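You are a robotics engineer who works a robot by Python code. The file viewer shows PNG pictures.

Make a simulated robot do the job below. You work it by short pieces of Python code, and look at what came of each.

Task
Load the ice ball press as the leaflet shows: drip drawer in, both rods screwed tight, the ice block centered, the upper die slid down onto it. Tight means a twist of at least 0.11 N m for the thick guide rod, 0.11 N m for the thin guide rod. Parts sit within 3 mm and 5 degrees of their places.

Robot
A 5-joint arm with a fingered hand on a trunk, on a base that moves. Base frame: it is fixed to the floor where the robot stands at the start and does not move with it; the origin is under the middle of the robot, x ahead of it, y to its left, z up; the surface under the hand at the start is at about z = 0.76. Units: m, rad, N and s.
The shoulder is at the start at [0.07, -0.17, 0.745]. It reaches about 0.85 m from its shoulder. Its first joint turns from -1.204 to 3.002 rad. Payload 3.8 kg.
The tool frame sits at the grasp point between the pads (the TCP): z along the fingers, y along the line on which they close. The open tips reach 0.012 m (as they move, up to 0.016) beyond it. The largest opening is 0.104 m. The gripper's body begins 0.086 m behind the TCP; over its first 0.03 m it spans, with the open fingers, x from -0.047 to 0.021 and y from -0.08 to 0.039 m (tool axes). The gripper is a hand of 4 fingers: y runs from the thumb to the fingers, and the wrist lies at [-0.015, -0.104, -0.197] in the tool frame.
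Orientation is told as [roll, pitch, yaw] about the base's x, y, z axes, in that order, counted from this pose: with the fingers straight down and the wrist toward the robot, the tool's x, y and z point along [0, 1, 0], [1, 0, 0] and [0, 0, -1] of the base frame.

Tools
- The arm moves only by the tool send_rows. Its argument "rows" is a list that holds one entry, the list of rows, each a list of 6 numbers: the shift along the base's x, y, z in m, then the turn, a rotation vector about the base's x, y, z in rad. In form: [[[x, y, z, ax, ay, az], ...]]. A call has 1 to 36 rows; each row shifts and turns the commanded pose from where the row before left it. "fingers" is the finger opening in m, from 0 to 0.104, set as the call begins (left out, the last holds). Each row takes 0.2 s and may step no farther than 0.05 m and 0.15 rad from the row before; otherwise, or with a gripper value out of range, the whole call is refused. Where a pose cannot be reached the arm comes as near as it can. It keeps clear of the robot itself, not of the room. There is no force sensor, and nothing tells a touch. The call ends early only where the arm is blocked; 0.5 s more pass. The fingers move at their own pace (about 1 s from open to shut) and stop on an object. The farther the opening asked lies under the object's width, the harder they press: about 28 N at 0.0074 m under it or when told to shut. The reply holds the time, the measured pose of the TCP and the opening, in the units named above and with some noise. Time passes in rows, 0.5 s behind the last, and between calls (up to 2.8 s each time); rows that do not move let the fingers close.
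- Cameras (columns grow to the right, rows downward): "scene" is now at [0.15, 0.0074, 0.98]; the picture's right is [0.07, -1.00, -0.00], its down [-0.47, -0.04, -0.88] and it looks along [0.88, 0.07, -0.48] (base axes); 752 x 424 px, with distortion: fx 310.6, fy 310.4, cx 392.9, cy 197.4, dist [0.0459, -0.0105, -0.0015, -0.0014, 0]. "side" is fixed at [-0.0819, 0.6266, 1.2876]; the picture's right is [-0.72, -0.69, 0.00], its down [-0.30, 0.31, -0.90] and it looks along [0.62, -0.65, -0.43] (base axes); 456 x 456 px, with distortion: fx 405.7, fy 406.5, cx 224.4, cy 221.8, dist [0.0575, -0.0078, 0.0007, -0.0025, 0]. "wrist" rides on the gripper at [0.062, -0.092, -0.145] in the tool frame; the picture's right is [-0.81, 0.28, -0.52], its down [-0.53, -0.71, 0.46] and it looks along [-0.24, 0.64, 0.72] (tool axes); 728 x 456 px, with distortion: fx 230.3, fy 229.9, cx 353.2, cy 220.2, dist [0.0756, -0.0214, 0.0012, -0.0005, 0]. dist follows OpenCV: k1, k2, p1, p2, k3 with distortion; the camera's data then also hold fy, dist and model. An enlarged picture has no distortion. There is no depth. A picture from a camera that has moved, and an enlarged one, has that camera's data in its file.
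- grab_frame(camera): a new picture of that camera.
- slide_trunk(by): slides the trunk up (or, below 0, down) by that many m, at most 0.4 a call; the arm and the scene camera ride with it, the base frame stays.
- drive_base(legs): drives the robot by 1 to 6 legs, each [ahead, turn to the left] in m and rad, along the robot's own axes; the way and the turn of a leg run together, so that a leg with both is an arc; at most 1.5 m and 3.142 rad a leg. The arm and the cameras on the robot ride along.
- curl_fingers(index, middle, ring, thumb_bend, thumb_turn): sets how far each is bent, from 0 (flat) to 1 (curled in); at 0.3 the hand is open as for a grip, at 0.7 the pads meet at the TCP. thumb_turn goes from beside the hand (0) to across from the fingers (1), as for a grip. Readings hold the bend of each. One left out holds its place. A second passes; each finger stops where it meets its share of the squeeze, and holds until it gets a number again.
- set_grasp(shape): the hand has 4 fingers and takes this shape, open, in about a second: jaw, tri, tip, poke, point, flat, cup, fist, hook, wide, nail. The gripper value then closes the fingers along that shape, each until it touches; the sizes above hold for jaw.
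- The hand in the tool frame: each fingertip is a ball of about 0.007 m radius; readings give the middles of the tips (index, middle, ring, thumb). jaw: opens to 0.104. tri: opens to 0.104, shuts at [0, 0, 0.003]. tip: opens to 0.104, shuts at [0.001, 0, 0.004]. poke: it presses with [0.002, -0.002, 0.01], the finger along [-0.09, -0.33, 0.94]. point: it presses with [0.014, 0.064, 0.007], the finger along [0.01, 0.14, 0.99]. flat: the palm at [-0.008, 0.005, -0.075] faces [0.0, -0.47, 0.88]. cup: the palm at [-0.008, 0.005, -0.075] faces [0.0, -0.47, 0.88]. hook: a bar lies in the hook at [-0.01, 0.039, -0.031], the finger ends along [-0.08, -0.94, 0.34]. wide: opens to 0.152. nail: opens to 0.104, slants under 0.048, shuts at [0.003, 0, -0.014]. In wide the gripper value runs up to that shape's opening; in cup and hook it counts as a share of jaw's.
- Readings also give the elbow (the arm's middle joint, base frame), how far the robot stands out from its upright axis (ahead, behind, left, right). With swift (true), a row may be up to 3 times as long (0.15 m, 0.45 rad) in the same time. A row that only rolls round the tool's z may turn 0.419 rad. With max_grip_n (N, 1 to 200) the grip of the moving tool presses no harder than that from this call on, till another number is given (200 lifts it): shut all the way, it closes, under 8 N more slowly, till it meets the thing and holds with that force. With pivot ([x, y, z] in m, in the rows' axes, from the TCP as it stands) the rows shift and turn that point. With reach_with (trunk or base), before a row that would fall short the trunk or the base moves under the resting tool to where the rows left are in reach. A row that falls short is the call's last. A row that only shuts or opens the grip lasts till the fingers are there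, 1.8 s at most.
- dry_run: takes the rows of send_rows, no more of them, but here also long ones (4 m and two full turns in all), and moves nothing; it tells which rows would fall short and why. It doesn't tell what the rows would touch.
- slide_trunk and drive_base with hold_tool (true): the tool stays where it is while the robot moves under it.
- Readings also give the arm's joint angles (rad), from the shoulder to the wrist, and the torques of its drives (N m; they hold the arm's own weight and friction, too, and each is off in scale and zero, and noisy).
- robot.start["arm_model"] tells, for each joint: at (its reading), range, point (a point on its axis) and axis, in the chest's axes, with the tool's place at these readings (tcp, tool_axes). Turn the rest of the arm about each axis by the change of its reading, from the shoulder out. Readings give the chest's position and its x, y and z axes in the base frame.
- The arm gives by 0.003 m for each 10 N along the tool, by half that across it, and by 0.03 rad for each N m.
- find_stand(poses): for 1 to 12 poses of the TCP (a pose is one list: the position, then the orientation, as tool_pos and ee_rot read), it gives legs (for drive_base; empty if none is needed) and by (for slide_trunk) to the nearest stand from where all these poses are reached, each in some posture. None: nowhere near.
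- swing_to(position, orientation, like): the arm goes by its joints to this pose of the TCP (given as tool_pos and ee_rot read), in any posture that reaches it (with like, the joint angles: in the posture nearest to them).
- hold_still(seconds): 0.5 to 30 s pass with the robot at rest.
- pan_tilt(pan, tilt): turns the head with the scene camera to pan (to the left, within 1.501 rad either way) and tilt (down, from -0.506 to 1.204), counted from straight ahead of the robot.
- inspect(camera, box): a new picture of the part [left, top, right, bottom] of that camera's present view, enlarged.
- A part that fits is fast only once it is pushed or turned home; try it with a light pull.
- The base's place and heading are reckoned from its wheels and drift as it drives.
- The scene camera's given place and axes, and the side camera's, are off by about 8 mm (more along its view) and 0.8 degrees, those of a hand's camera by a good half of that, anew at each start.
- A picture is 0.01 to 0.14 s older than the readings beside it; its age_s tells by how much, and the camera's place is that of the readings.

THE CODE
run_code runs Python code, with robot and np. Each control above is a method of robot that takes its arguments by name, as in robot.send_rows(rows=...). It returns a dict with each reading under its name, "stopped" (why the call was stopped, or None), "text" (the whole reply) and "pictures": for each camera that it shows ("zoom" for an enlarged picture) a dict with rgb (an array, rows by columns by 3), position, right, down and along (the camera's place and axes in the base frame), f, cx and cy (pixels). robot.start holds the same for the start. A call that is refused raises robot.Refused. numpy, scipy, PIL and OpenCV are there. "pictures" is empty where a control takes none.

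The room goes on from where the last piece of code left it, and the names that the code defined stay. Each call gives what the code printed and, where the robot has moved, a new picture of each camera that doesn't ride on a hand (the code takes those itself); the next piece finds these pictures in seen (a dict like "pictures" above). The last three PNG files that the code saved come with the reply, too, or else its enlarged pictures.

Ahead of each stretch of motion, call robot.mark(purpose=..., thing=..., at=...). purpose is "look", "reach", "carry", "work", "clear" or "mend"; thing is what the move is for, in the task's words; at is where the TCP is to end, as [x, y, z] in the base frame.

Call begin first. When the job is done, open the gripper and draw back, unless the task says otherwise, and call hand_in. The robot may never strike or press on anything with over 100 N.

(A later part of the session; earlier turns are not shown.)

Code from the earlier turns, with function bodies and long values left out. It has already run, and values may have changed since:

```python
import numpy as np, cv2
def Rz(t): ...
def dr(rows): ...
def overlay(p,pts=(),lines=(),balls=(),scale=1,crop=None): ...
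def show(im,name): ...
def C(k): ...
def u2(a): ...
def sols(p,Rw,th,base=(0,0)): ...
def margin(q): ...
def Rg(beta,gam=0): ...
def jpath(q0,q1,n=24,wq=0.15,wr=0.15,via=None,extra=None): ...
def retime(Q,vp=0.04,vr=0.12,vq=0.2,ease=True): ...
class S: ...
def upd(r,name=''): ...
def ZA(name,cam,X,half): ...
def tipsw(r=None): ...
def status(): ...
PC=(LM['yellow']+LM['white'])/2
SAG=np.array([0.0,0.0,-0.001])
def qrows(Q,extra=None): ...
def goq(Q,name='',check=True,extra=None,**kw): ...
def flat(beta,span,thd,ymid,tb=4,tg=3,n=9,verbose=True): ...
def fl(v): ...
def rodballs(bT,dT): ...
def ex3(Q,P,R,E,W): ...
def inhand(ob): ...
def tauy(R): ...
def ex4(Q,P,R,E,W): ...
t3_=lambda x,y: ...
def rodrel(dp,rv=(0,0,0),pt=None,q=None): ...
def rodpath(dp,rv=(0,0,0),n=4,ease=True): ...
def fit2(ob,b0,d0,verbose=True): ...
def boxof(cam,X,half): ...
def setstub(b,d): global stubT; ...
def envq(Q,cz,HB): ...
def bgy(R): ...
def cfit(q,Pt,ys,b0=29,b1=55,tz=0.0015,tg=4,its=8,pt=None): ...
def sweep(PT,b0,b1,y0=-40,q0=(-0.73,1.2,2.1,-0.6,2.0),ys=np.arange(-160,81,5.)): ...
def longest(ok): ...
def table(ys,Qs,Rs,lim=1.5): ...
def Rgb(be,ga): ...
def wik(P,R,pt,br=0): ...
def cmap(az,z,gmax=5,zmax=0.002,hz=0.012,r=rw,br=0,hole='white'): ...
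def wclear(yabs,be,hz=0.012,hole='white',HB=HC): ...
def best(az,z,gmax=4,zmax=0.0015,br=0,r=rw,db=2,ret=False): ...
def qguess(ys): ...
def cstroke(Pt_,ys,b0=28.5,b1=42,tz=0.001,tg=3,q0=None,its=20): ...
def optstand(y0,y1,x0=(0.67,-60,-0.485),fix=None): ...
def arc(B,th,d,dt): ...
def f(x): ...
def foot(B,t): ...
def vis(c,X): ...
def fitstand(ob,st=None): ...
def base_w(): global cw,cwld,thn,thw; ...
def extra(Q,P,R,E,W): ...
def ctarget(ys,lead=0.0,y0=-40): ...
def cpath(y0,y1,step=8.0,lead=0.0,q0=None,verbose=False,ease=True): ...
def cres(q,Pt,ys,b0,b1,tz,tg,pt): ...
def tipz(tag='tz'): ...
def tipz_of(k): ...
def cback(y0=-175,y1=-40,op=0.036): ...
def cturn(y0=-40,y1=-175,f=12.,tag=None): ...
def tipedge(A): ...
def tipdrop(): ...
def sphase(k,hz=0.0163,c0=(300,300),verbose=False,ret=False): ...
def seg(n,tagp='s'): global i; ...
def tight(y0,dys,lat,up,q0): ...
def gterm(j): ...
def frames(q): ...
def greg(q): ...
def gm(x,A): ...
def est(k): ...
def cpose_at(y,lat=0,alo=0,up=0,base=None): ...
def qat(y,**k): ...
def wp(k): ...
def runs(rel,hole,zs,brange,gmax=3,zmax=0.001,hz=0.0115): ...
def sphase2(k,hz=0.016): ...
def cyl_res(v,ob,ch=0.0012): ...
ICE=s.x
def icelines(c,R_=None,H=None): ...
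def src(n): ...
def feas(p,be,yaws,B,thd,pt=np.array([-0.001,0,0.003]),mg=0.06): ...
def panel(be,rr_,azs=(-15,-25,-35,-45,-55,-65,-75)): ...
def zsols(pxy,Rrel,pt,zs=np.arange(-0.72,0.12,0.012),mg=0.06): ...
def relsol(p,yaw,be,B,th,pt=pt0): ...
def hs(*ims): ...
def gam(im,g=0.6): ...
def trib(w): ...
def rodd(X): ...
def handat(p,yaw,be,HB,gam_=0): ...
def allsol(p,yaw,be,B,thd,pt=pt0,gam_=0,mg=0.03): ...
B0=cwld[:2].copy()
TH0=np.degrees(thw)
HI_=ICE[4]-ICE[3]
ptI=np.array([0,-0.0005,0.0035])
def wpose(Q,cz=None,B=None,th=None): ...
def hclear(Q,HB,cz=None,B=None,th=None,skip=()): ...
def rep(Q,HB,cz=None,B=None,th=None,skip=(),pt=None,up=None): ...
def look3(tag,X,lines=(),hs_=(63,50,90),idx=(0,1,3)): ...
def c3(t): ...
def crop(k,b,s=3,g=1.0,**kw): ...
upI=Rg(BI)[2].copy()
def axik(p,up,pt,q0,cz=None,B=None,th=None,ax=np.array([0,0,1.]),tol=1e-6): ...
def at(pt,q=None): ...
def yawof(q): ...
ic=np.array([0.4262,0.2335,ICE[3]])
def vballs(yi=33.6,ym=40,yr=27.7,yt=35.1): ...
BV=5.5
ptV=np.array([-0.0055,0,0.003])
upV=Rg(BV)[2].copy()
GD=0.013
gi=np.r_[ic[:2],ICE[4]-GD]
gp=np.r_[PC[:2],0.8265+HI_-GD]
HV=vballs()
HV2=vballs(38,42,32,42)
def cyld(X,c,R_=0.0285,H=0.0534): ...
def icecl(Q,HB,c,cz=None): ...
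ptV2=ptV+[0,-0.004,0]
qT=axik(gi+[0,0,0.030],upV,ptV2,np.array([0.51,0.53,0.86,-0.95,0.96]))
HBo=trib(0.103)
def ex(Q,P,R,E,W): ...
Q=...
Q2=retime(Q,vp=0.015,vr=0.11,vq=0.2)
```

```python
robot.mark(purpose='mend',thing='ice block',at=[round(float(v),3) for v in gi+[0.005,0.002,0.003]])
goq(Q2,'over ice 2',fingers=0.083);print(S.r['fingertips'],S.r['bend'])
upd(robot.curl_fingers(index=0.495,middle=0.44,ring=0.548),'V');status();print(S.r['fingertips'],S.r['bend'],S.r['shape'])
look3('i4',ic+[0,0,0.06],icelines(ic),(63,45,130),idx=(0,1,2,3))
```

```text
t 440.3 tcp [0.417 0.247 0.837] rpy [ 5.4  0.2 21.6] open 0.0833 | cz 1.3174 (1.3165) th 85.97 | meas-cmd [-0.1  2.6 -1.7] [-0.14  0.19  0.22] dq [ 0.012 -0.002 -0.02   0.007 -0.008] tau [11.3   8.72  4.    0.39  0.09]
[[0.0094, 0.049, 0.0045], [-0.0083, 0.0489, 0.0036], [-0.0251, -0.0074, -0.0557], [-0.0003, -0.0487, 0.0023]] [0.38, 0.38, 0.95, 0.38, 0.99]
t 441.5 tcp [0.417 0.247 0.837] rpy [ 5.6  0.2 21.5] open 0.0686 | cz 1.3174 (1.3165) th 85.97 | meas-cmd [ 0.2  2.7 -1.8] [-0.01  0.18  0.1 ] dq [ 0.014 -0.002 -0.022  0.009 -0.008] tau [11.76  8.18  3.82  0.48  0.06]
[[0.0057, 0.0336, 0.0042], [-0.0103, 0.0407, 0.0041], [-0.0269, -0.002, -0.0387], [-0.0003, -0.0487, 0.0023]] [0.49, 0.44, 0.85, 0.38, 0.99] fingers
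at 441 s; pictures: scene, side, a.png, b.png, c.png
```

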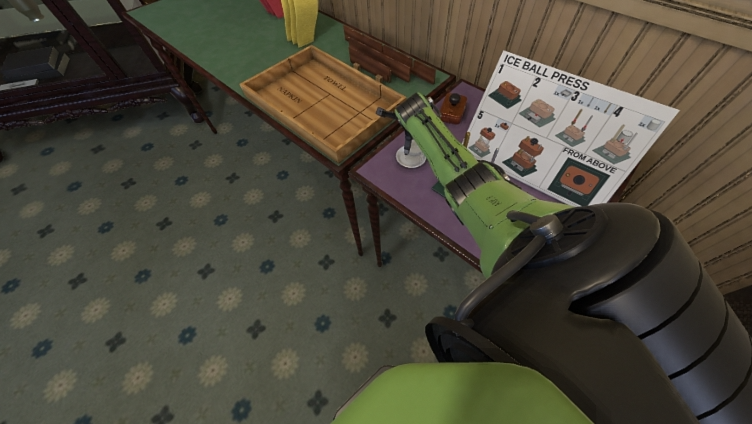

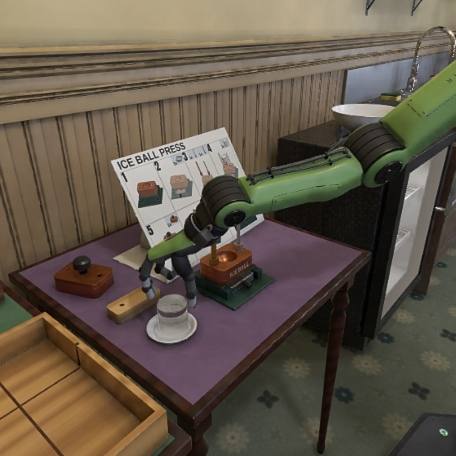

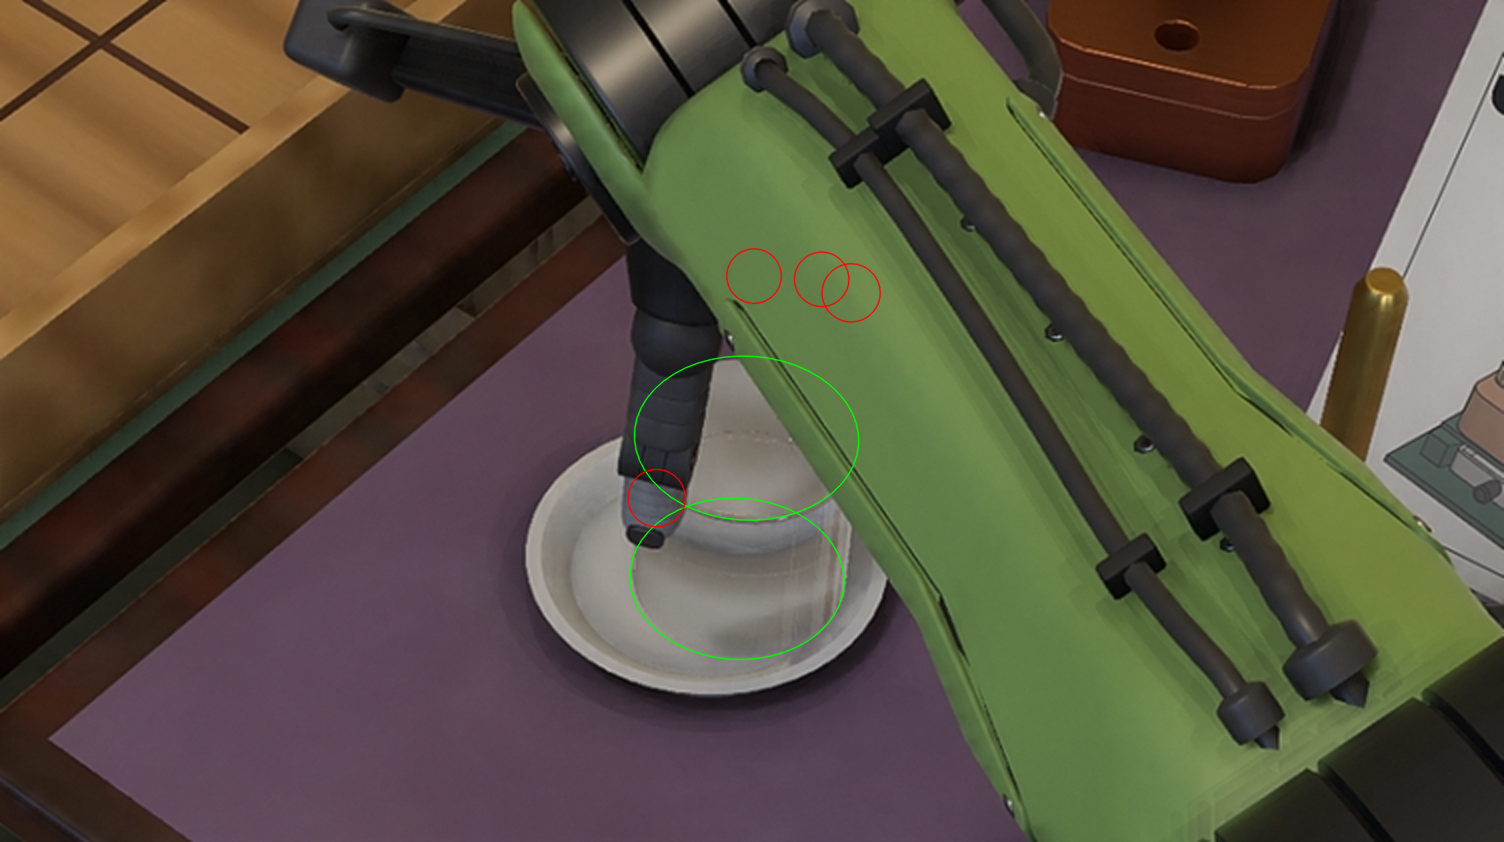

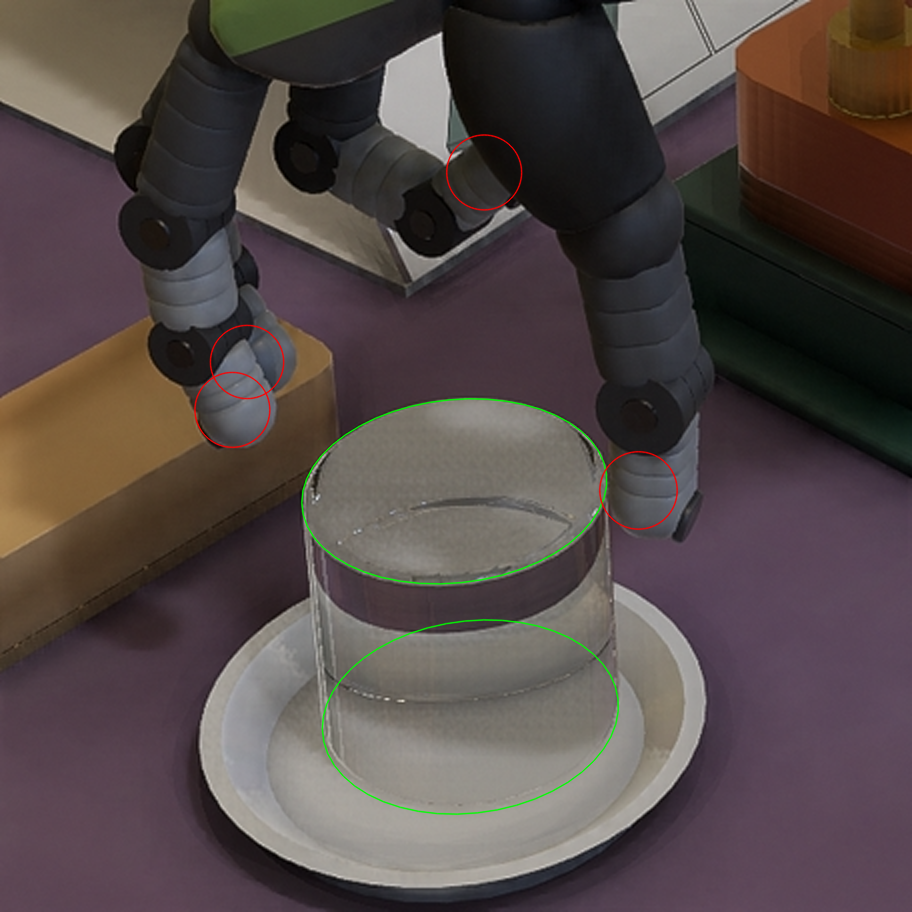

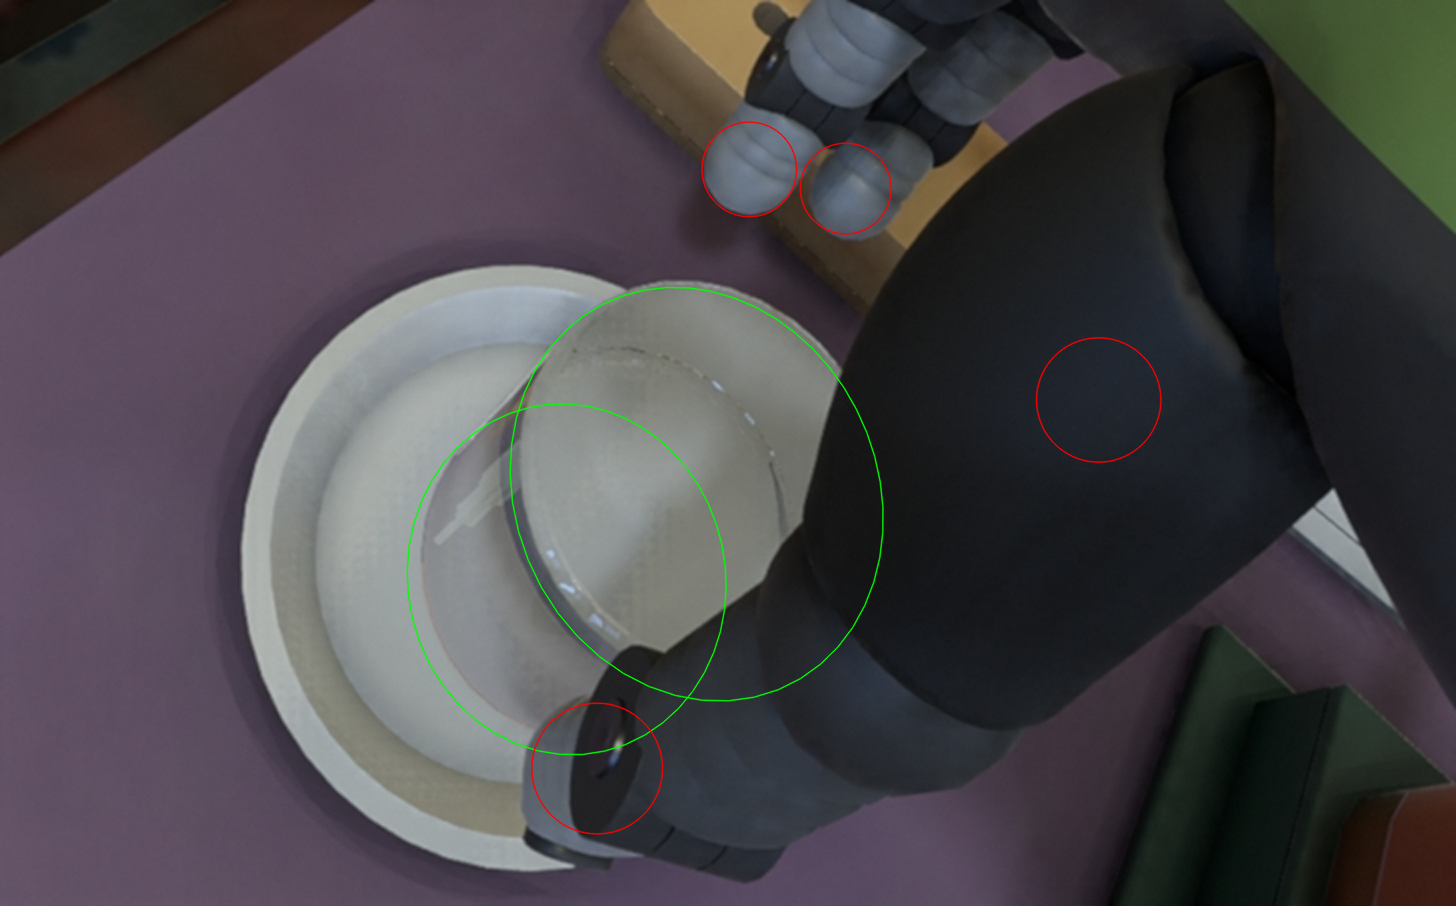

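```python
print(S.r['text'][:600])
upd(robot.curl_fingers(ring=0.548),'V');status();print(S.r['fingertips'],S.r['bend'],S.r['shape'])
```

```text
clock: 441.5
tool_pos: [0.4175, 0.2474, 0.8369]
ee_rot: [0.097, 0.003, 0.375]
opening: 0.0686
shape: fingers
bend: [0.49, 0.44, 0.85, 0.38, 0.99]
fingertips: [[0.0057, 0.0336, 0.0042], [-0.0103, 0.0407, 0.0041], [-0.0269, -0.002, -0.0387], [-0.0003, -0.0487, 0.0023]]
joint angles: [0.534, 0.538, 0.0, 0.883, 0.0, -1.007, 0.976]
joint torques: [11.76, 8.18, 0.97, 3.82, 0.04, 0.48, 0.06]
elbow: [0.2109, -0.0758, 1.0845]
trunk travel left (down, up): [-0.768, 0.172]
robot x, y, heading: [-0.1485, -0.2973, 1.503]
stands out: [0.617, 0.272, 0.309, 0.6]
chest position: [-0.1482, -0.2952, 1.3165]
ches
t 442.8 tcp [0.417 0.247 0.837] rpy [ 5.6  0.2 21.5] open 0.0686 | cz 1.3174 (1.3165) th 85.97 | meas-cmd [ 0.1  2.6 -1.9] [-0.01  0.18  0.1 ] dq [ 0.012 -0.002 -0.022  0.009 -0.008] tau [11.88  8.38  4.02  0.47  0.1 ]
[[0.0057, 0.0336, 0.0042], [-0.0103, 0.0407, 0.0041], [-0.0281, 0.0108, -0.022], [-0.0003, -0.0487, 0.0023]] [0.49, 0.44, 0.75, 0.38, 0.99] fingers
at 443 s; pictures: scene, side
```

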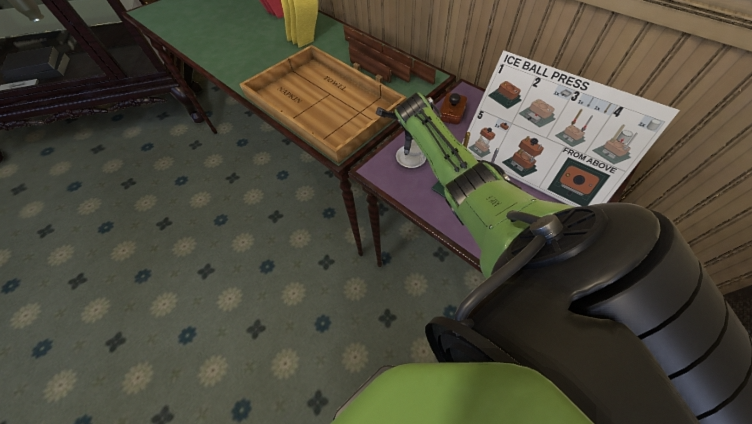

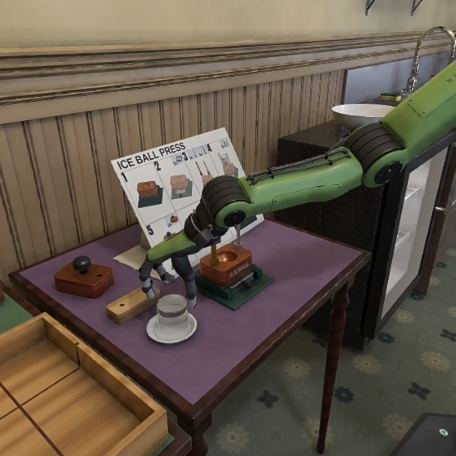

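```python
upd(robot.hold_still(seconds=2.0),'still');status();print(S.r['fingertips'],S.r['bend'],S.r['shape'])
```

```text
t 444.8 tcp [0.417 0.247 0.837] rpy [ 5.6  0.2 21.5] open 0.0685 | cz 1.3174 (1.3165) th 85.97 | meas-cmd [ 0.1  2.6 -1.9] [-0.01  0.18  0.1 ] dq [ 0.012 -0.002 -0.022  0.009 -0.008] tau [11.81  8.28  4.01  0.49  0.08]
[[0.0057, 0.0336, 0.0042], [-0.0103, 0.0407, 0.0041], [-0.0268, 0.0213, -0.0055], [-0.0003, -0.0487, 0.0023]] [0.49, 0.44, 0.62, 0.39, 0.99] fingers
at 445 s; pictures: scene, side
```

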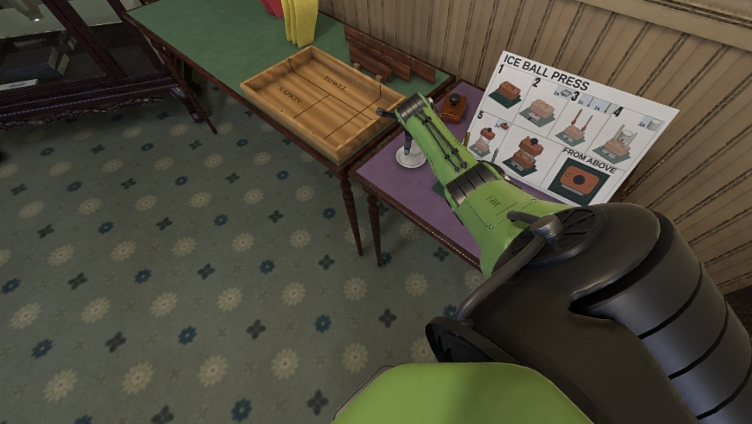

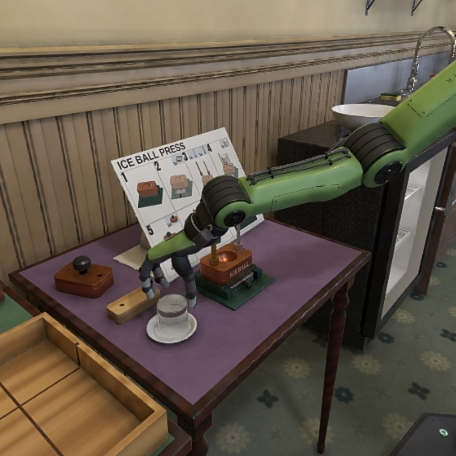

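```python
Q=np.array([S.q]+[axik(gi+[0,0,0.030-d],upV,ptV2,S.q) for d in(0.001,0.002,0.003,0.004)])
goq(Q,'sink');print(S.r['fingertips'],S.r['bend'],S.r['shape'])
look3('i5',ic+[0,0,0.06],icelines(ic),(63,45,130),idx=(0,1,2,3))
T_=tipsw();print('tips to ice axis',(np.linalg.norm(T_[:,:2]-ic[:2],axis=1)*1e3).round(1),'heights over top',((T_[:,2]-ICE[4])*1e3).round(1))
```

```text
t 446.3 tcp [0.418 0.247 0.833] rpy [ 5.5  0.2 21.9] open 0.0689 | cz 1.3174 (1.3165) th 85.97 | meas-cmd [ 1.   2.6 -1.5] [-0.08  0.21  0.11] dq [ 0.016 -0.003 -0.024  0.01  -0.009] tau [12.27  7.85  3.56  0.54  0.05]
[[0.0057, 0.0336, 0.0042], [-0.0103, 0.0407, 0.0041], [-0.0272, 0.0286, 0.0005], [-0.0003, -0.0487, 0.0023]] [0.49, 0.44, 0.54, 0.39, 0.99] fingers
tips to ice axis [41.6 46.6 39.8 43.4] heights over top [12.2 10.8 12.8 13.9]
at 446 s; pictures: scene, side, a.png, b.png, c.png
```

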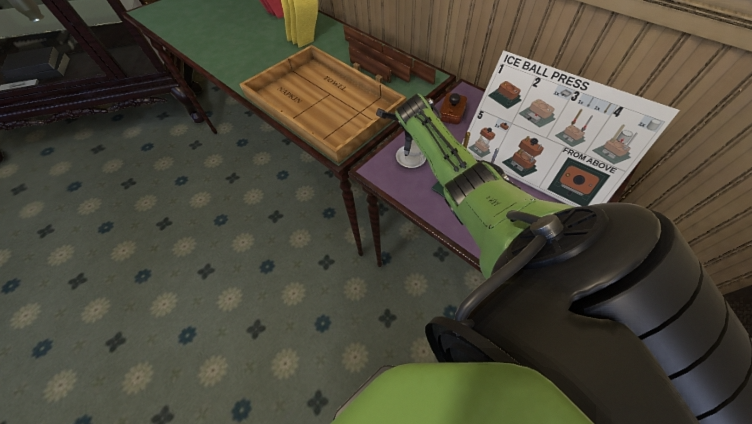

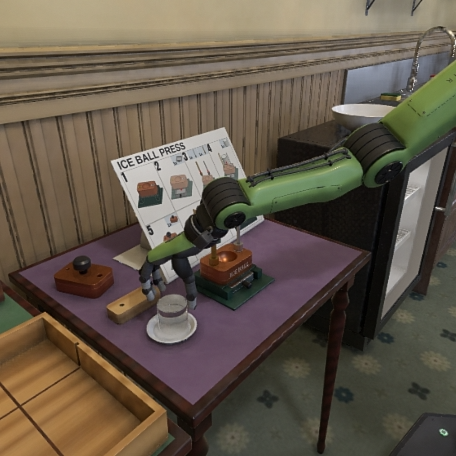

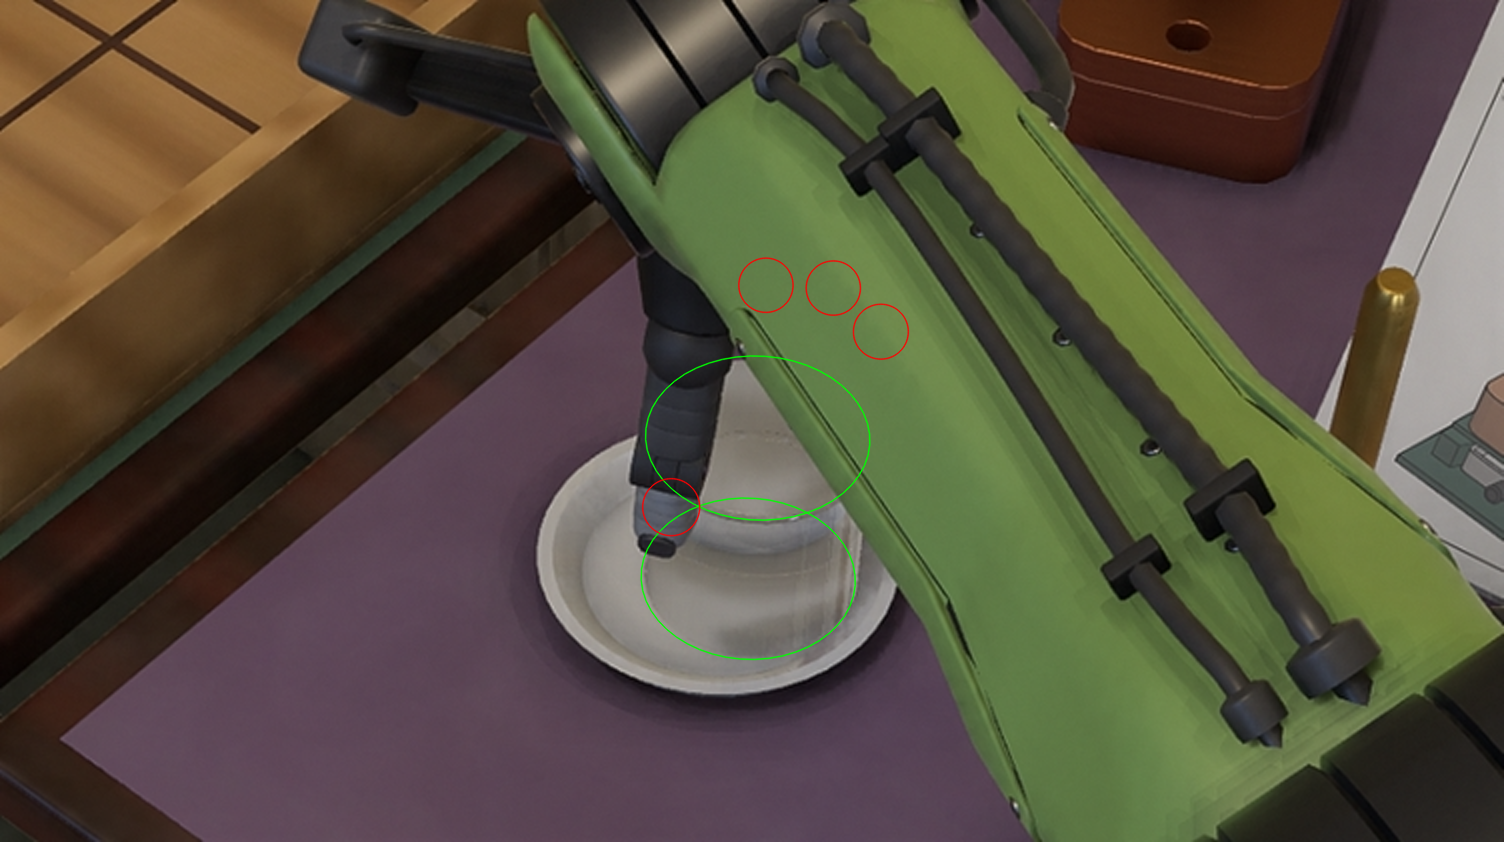

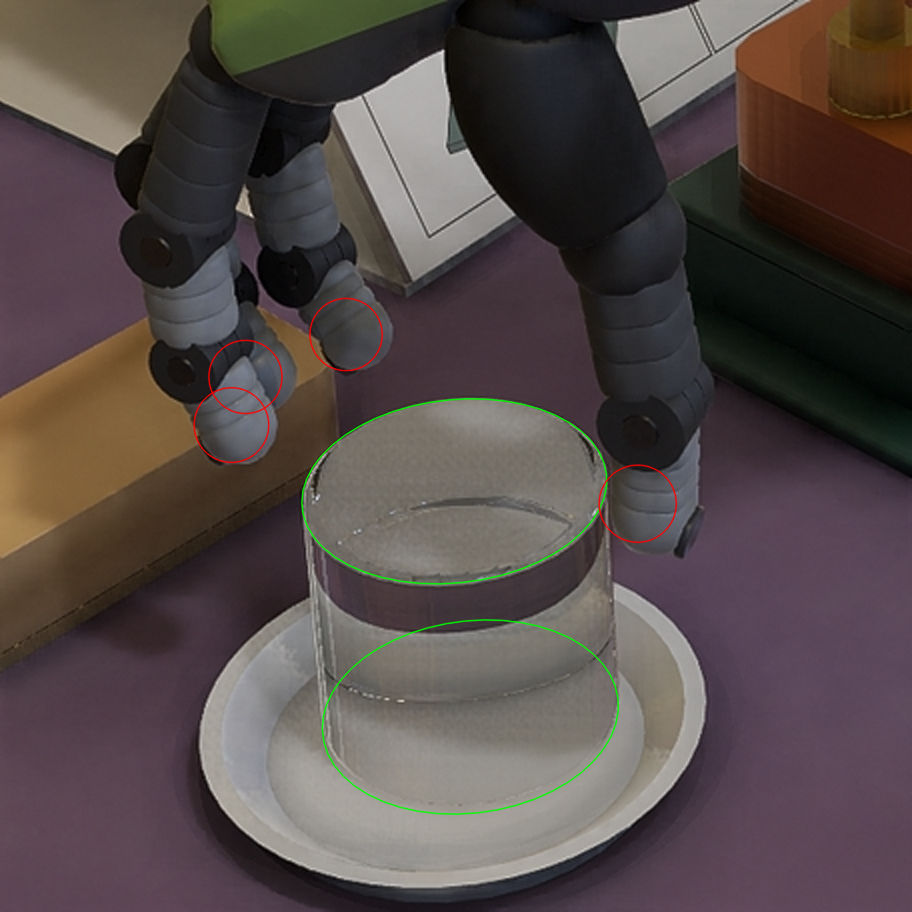

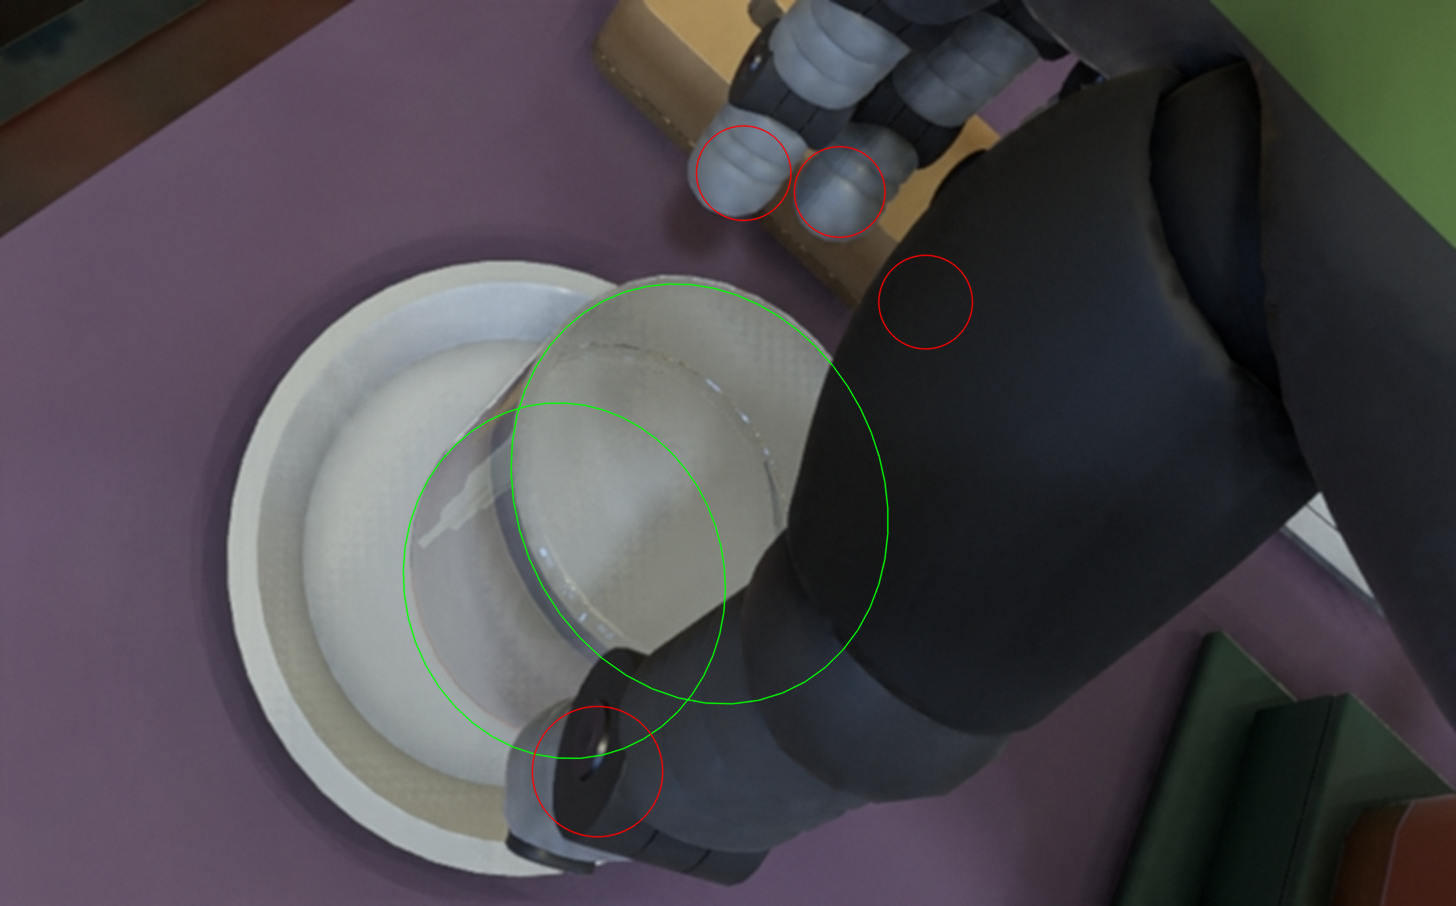

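```python
robot.mark(purpose='reach',thing='ice block',at=[round(float(v),3) for v in gi+[0.002,-0.005,0.003]])
p0=at(ptV);ya=np.radians(yawof(S.q)+2);ey=np.r_[u2(ya)[:2],0];exx=np.r_[u2(ya+np.pi/2)[:2],0]
dl=-0.001*exx-0.006*ey
W_=[p0+[0,0,-0.005],p0+[0,0,-0.013]+0.1*dl,p0+[0,0,-0.021]+0.3*dl,p0+[0,0,-0.0255]+0.6*dl,p0+[0,0,-0.026]+0.85*dl,p0+[0,0,-0.026]+dl]
Q=np.array([S.q]+[axik(w,upV,ptV,S.q) for w in W_]);print([round(yawof(q),1) for q in Q])
goq(Q,'V to ice');print(S.r['fingertips'],S.r['bend'])
T_=tipsw();print('tips to ice axis',(np.linalg.norm(T_[:,:2]-ic[:2],axis=1)*1e3).round(1),'heights over top',((T_[:,2]-ICE[4])*1e3).round(1))
look3('i6',ic+[0,0,0.035],icelines(ic),(63,40,130),idx=(0,1,2,3))
```

```text
[20.6, 21.1, 21.8, 22.6, 23.0, 23.1, 23.0]
t 447.7 tcp [0.411 0.244 0.807] rpy [ 5.5  0.3 24.2] open 0.069 | cz 1.3174 (1.3165) th 85.97 | meas-cmd [-0.6  2.5 -1.2] [-0.12  0.26  0.01] dq [ 0.013 -0.001 -0.018  0.003 -0.008] tau [11.74  8.57  3.73  0.45  0.13]
[[0.0057, 0.0336, 0.0042], [-0.0103, 0.0407, 0.0041], [-0.0272, 0.0286, 0.0005], [-0.0003, -0.0487, 0.0023]] [0.49, 0.44, 0.54, 0.39, 0.99]
tips to ice axis [34.4 39.3 33.9 50.7] heights over top [-13.5 -15.  -13.  -11.8]
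at 448 s; pictures: scene, side, a.png, b.png, c.png
```

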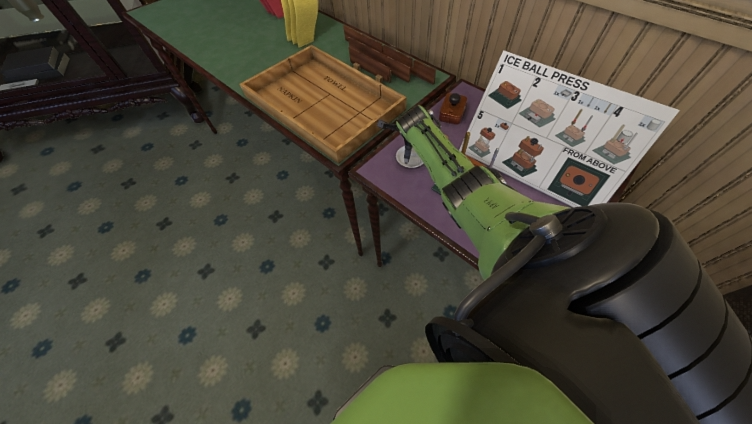

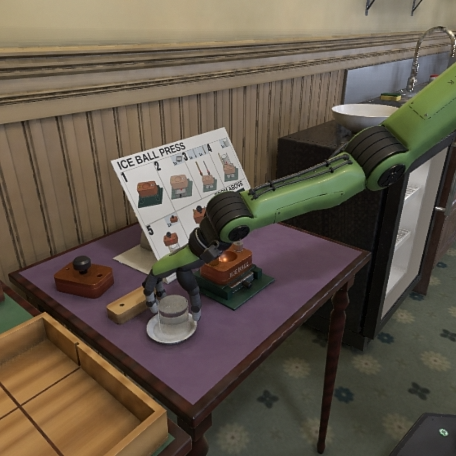

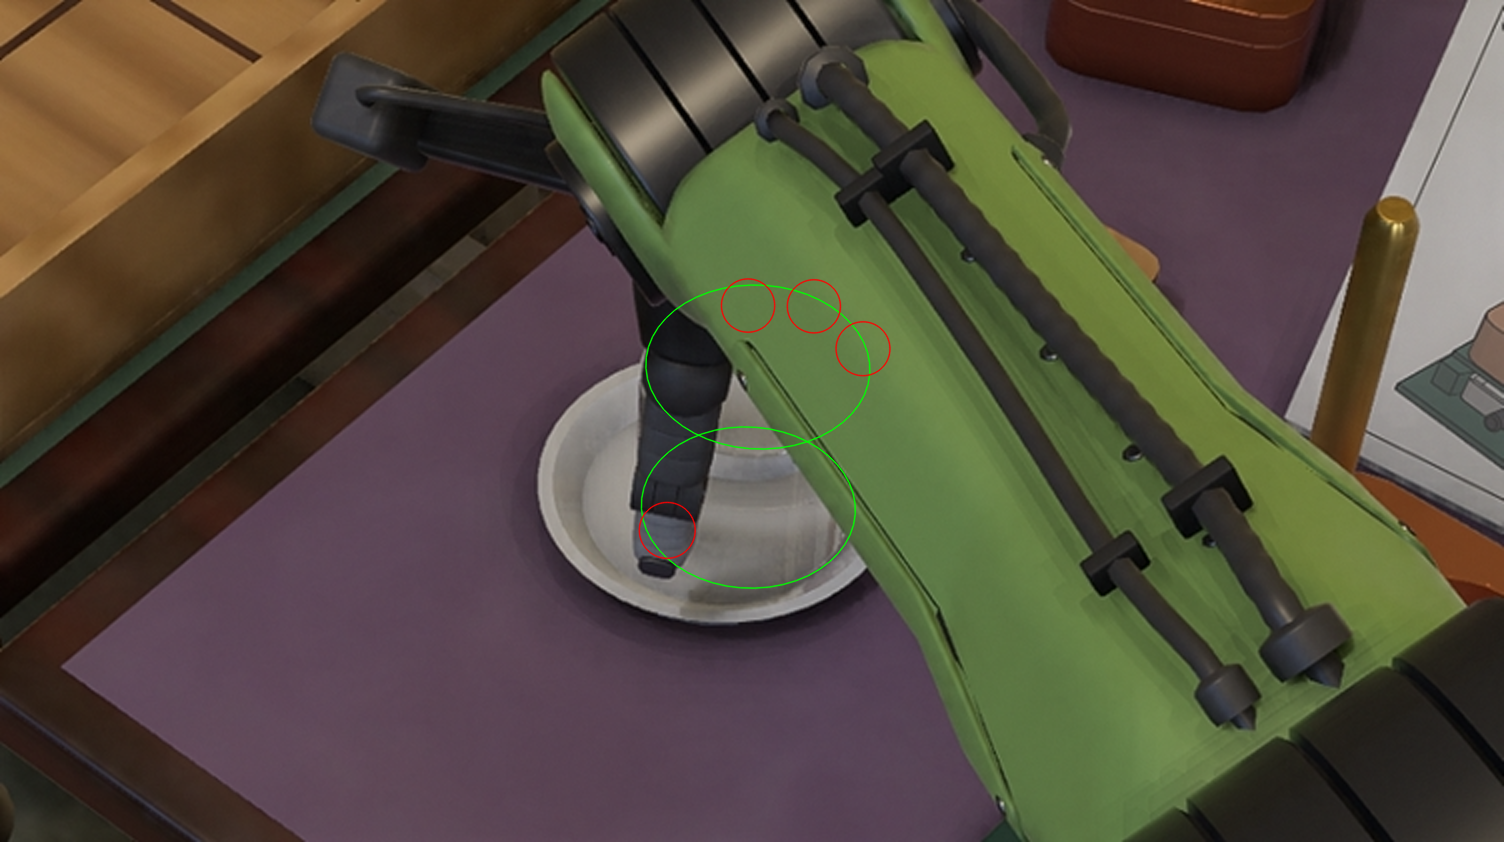

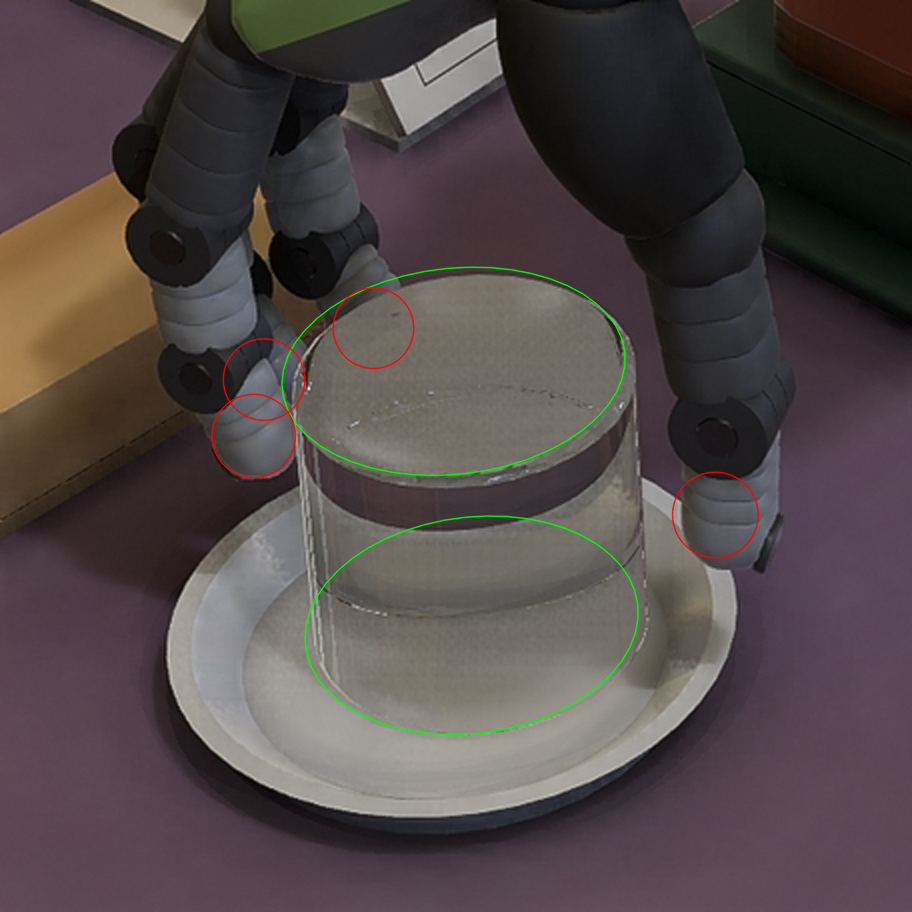

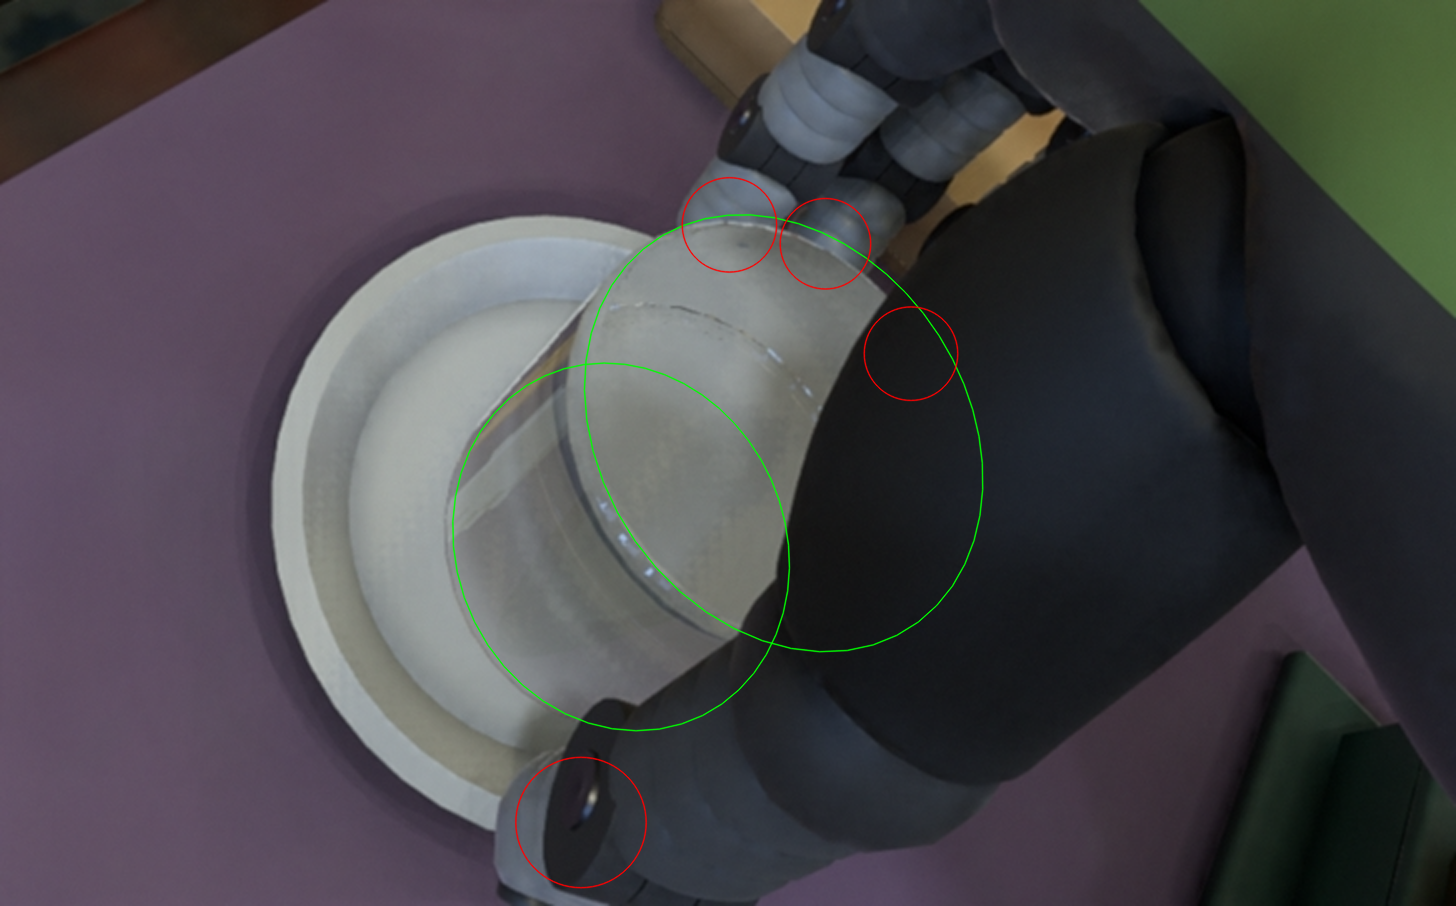

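```python
upd(robot.curl_fingers(thumb_bend=0.525,thumb_turn=1.0),'thumb');status();print(S.r['fingertips'],S.r['bend'],S.r['shape'])
ic2=ic+np.r_[-0.002*ey[:2],0]
look3('i7',ic+[0,0,0.035],icelines(ic2),(63,40,130),idx=(0,1,2,3))
```

```text
t 449.0 tcp [0.412 0.244 0.808] rpy [ 5.4  0.3 24.2] open 0.0516 | cz 1.3174 (1.3165) th 85.97 | meas-cmd [-0.4  2.6 -0.7] [-0.22  0.21  0.01] dq [ 0.015 -0.001 -0.018  0.003 -0.008] tau [11.38  8.43  3.88  0.46  0.09]
[[0.0066, 0.0349, 0.0053], [-0.0103, 0.0407, 0.0041], [-0.0284, 0.0291, 0.0005], [0.0002, -0.0308, 0.0032]] [0.48, 0.44, 0.53, 0.51, 1.0] fingers
at 449 s; pictures: scene, side, a.png, b.png, c.png
```

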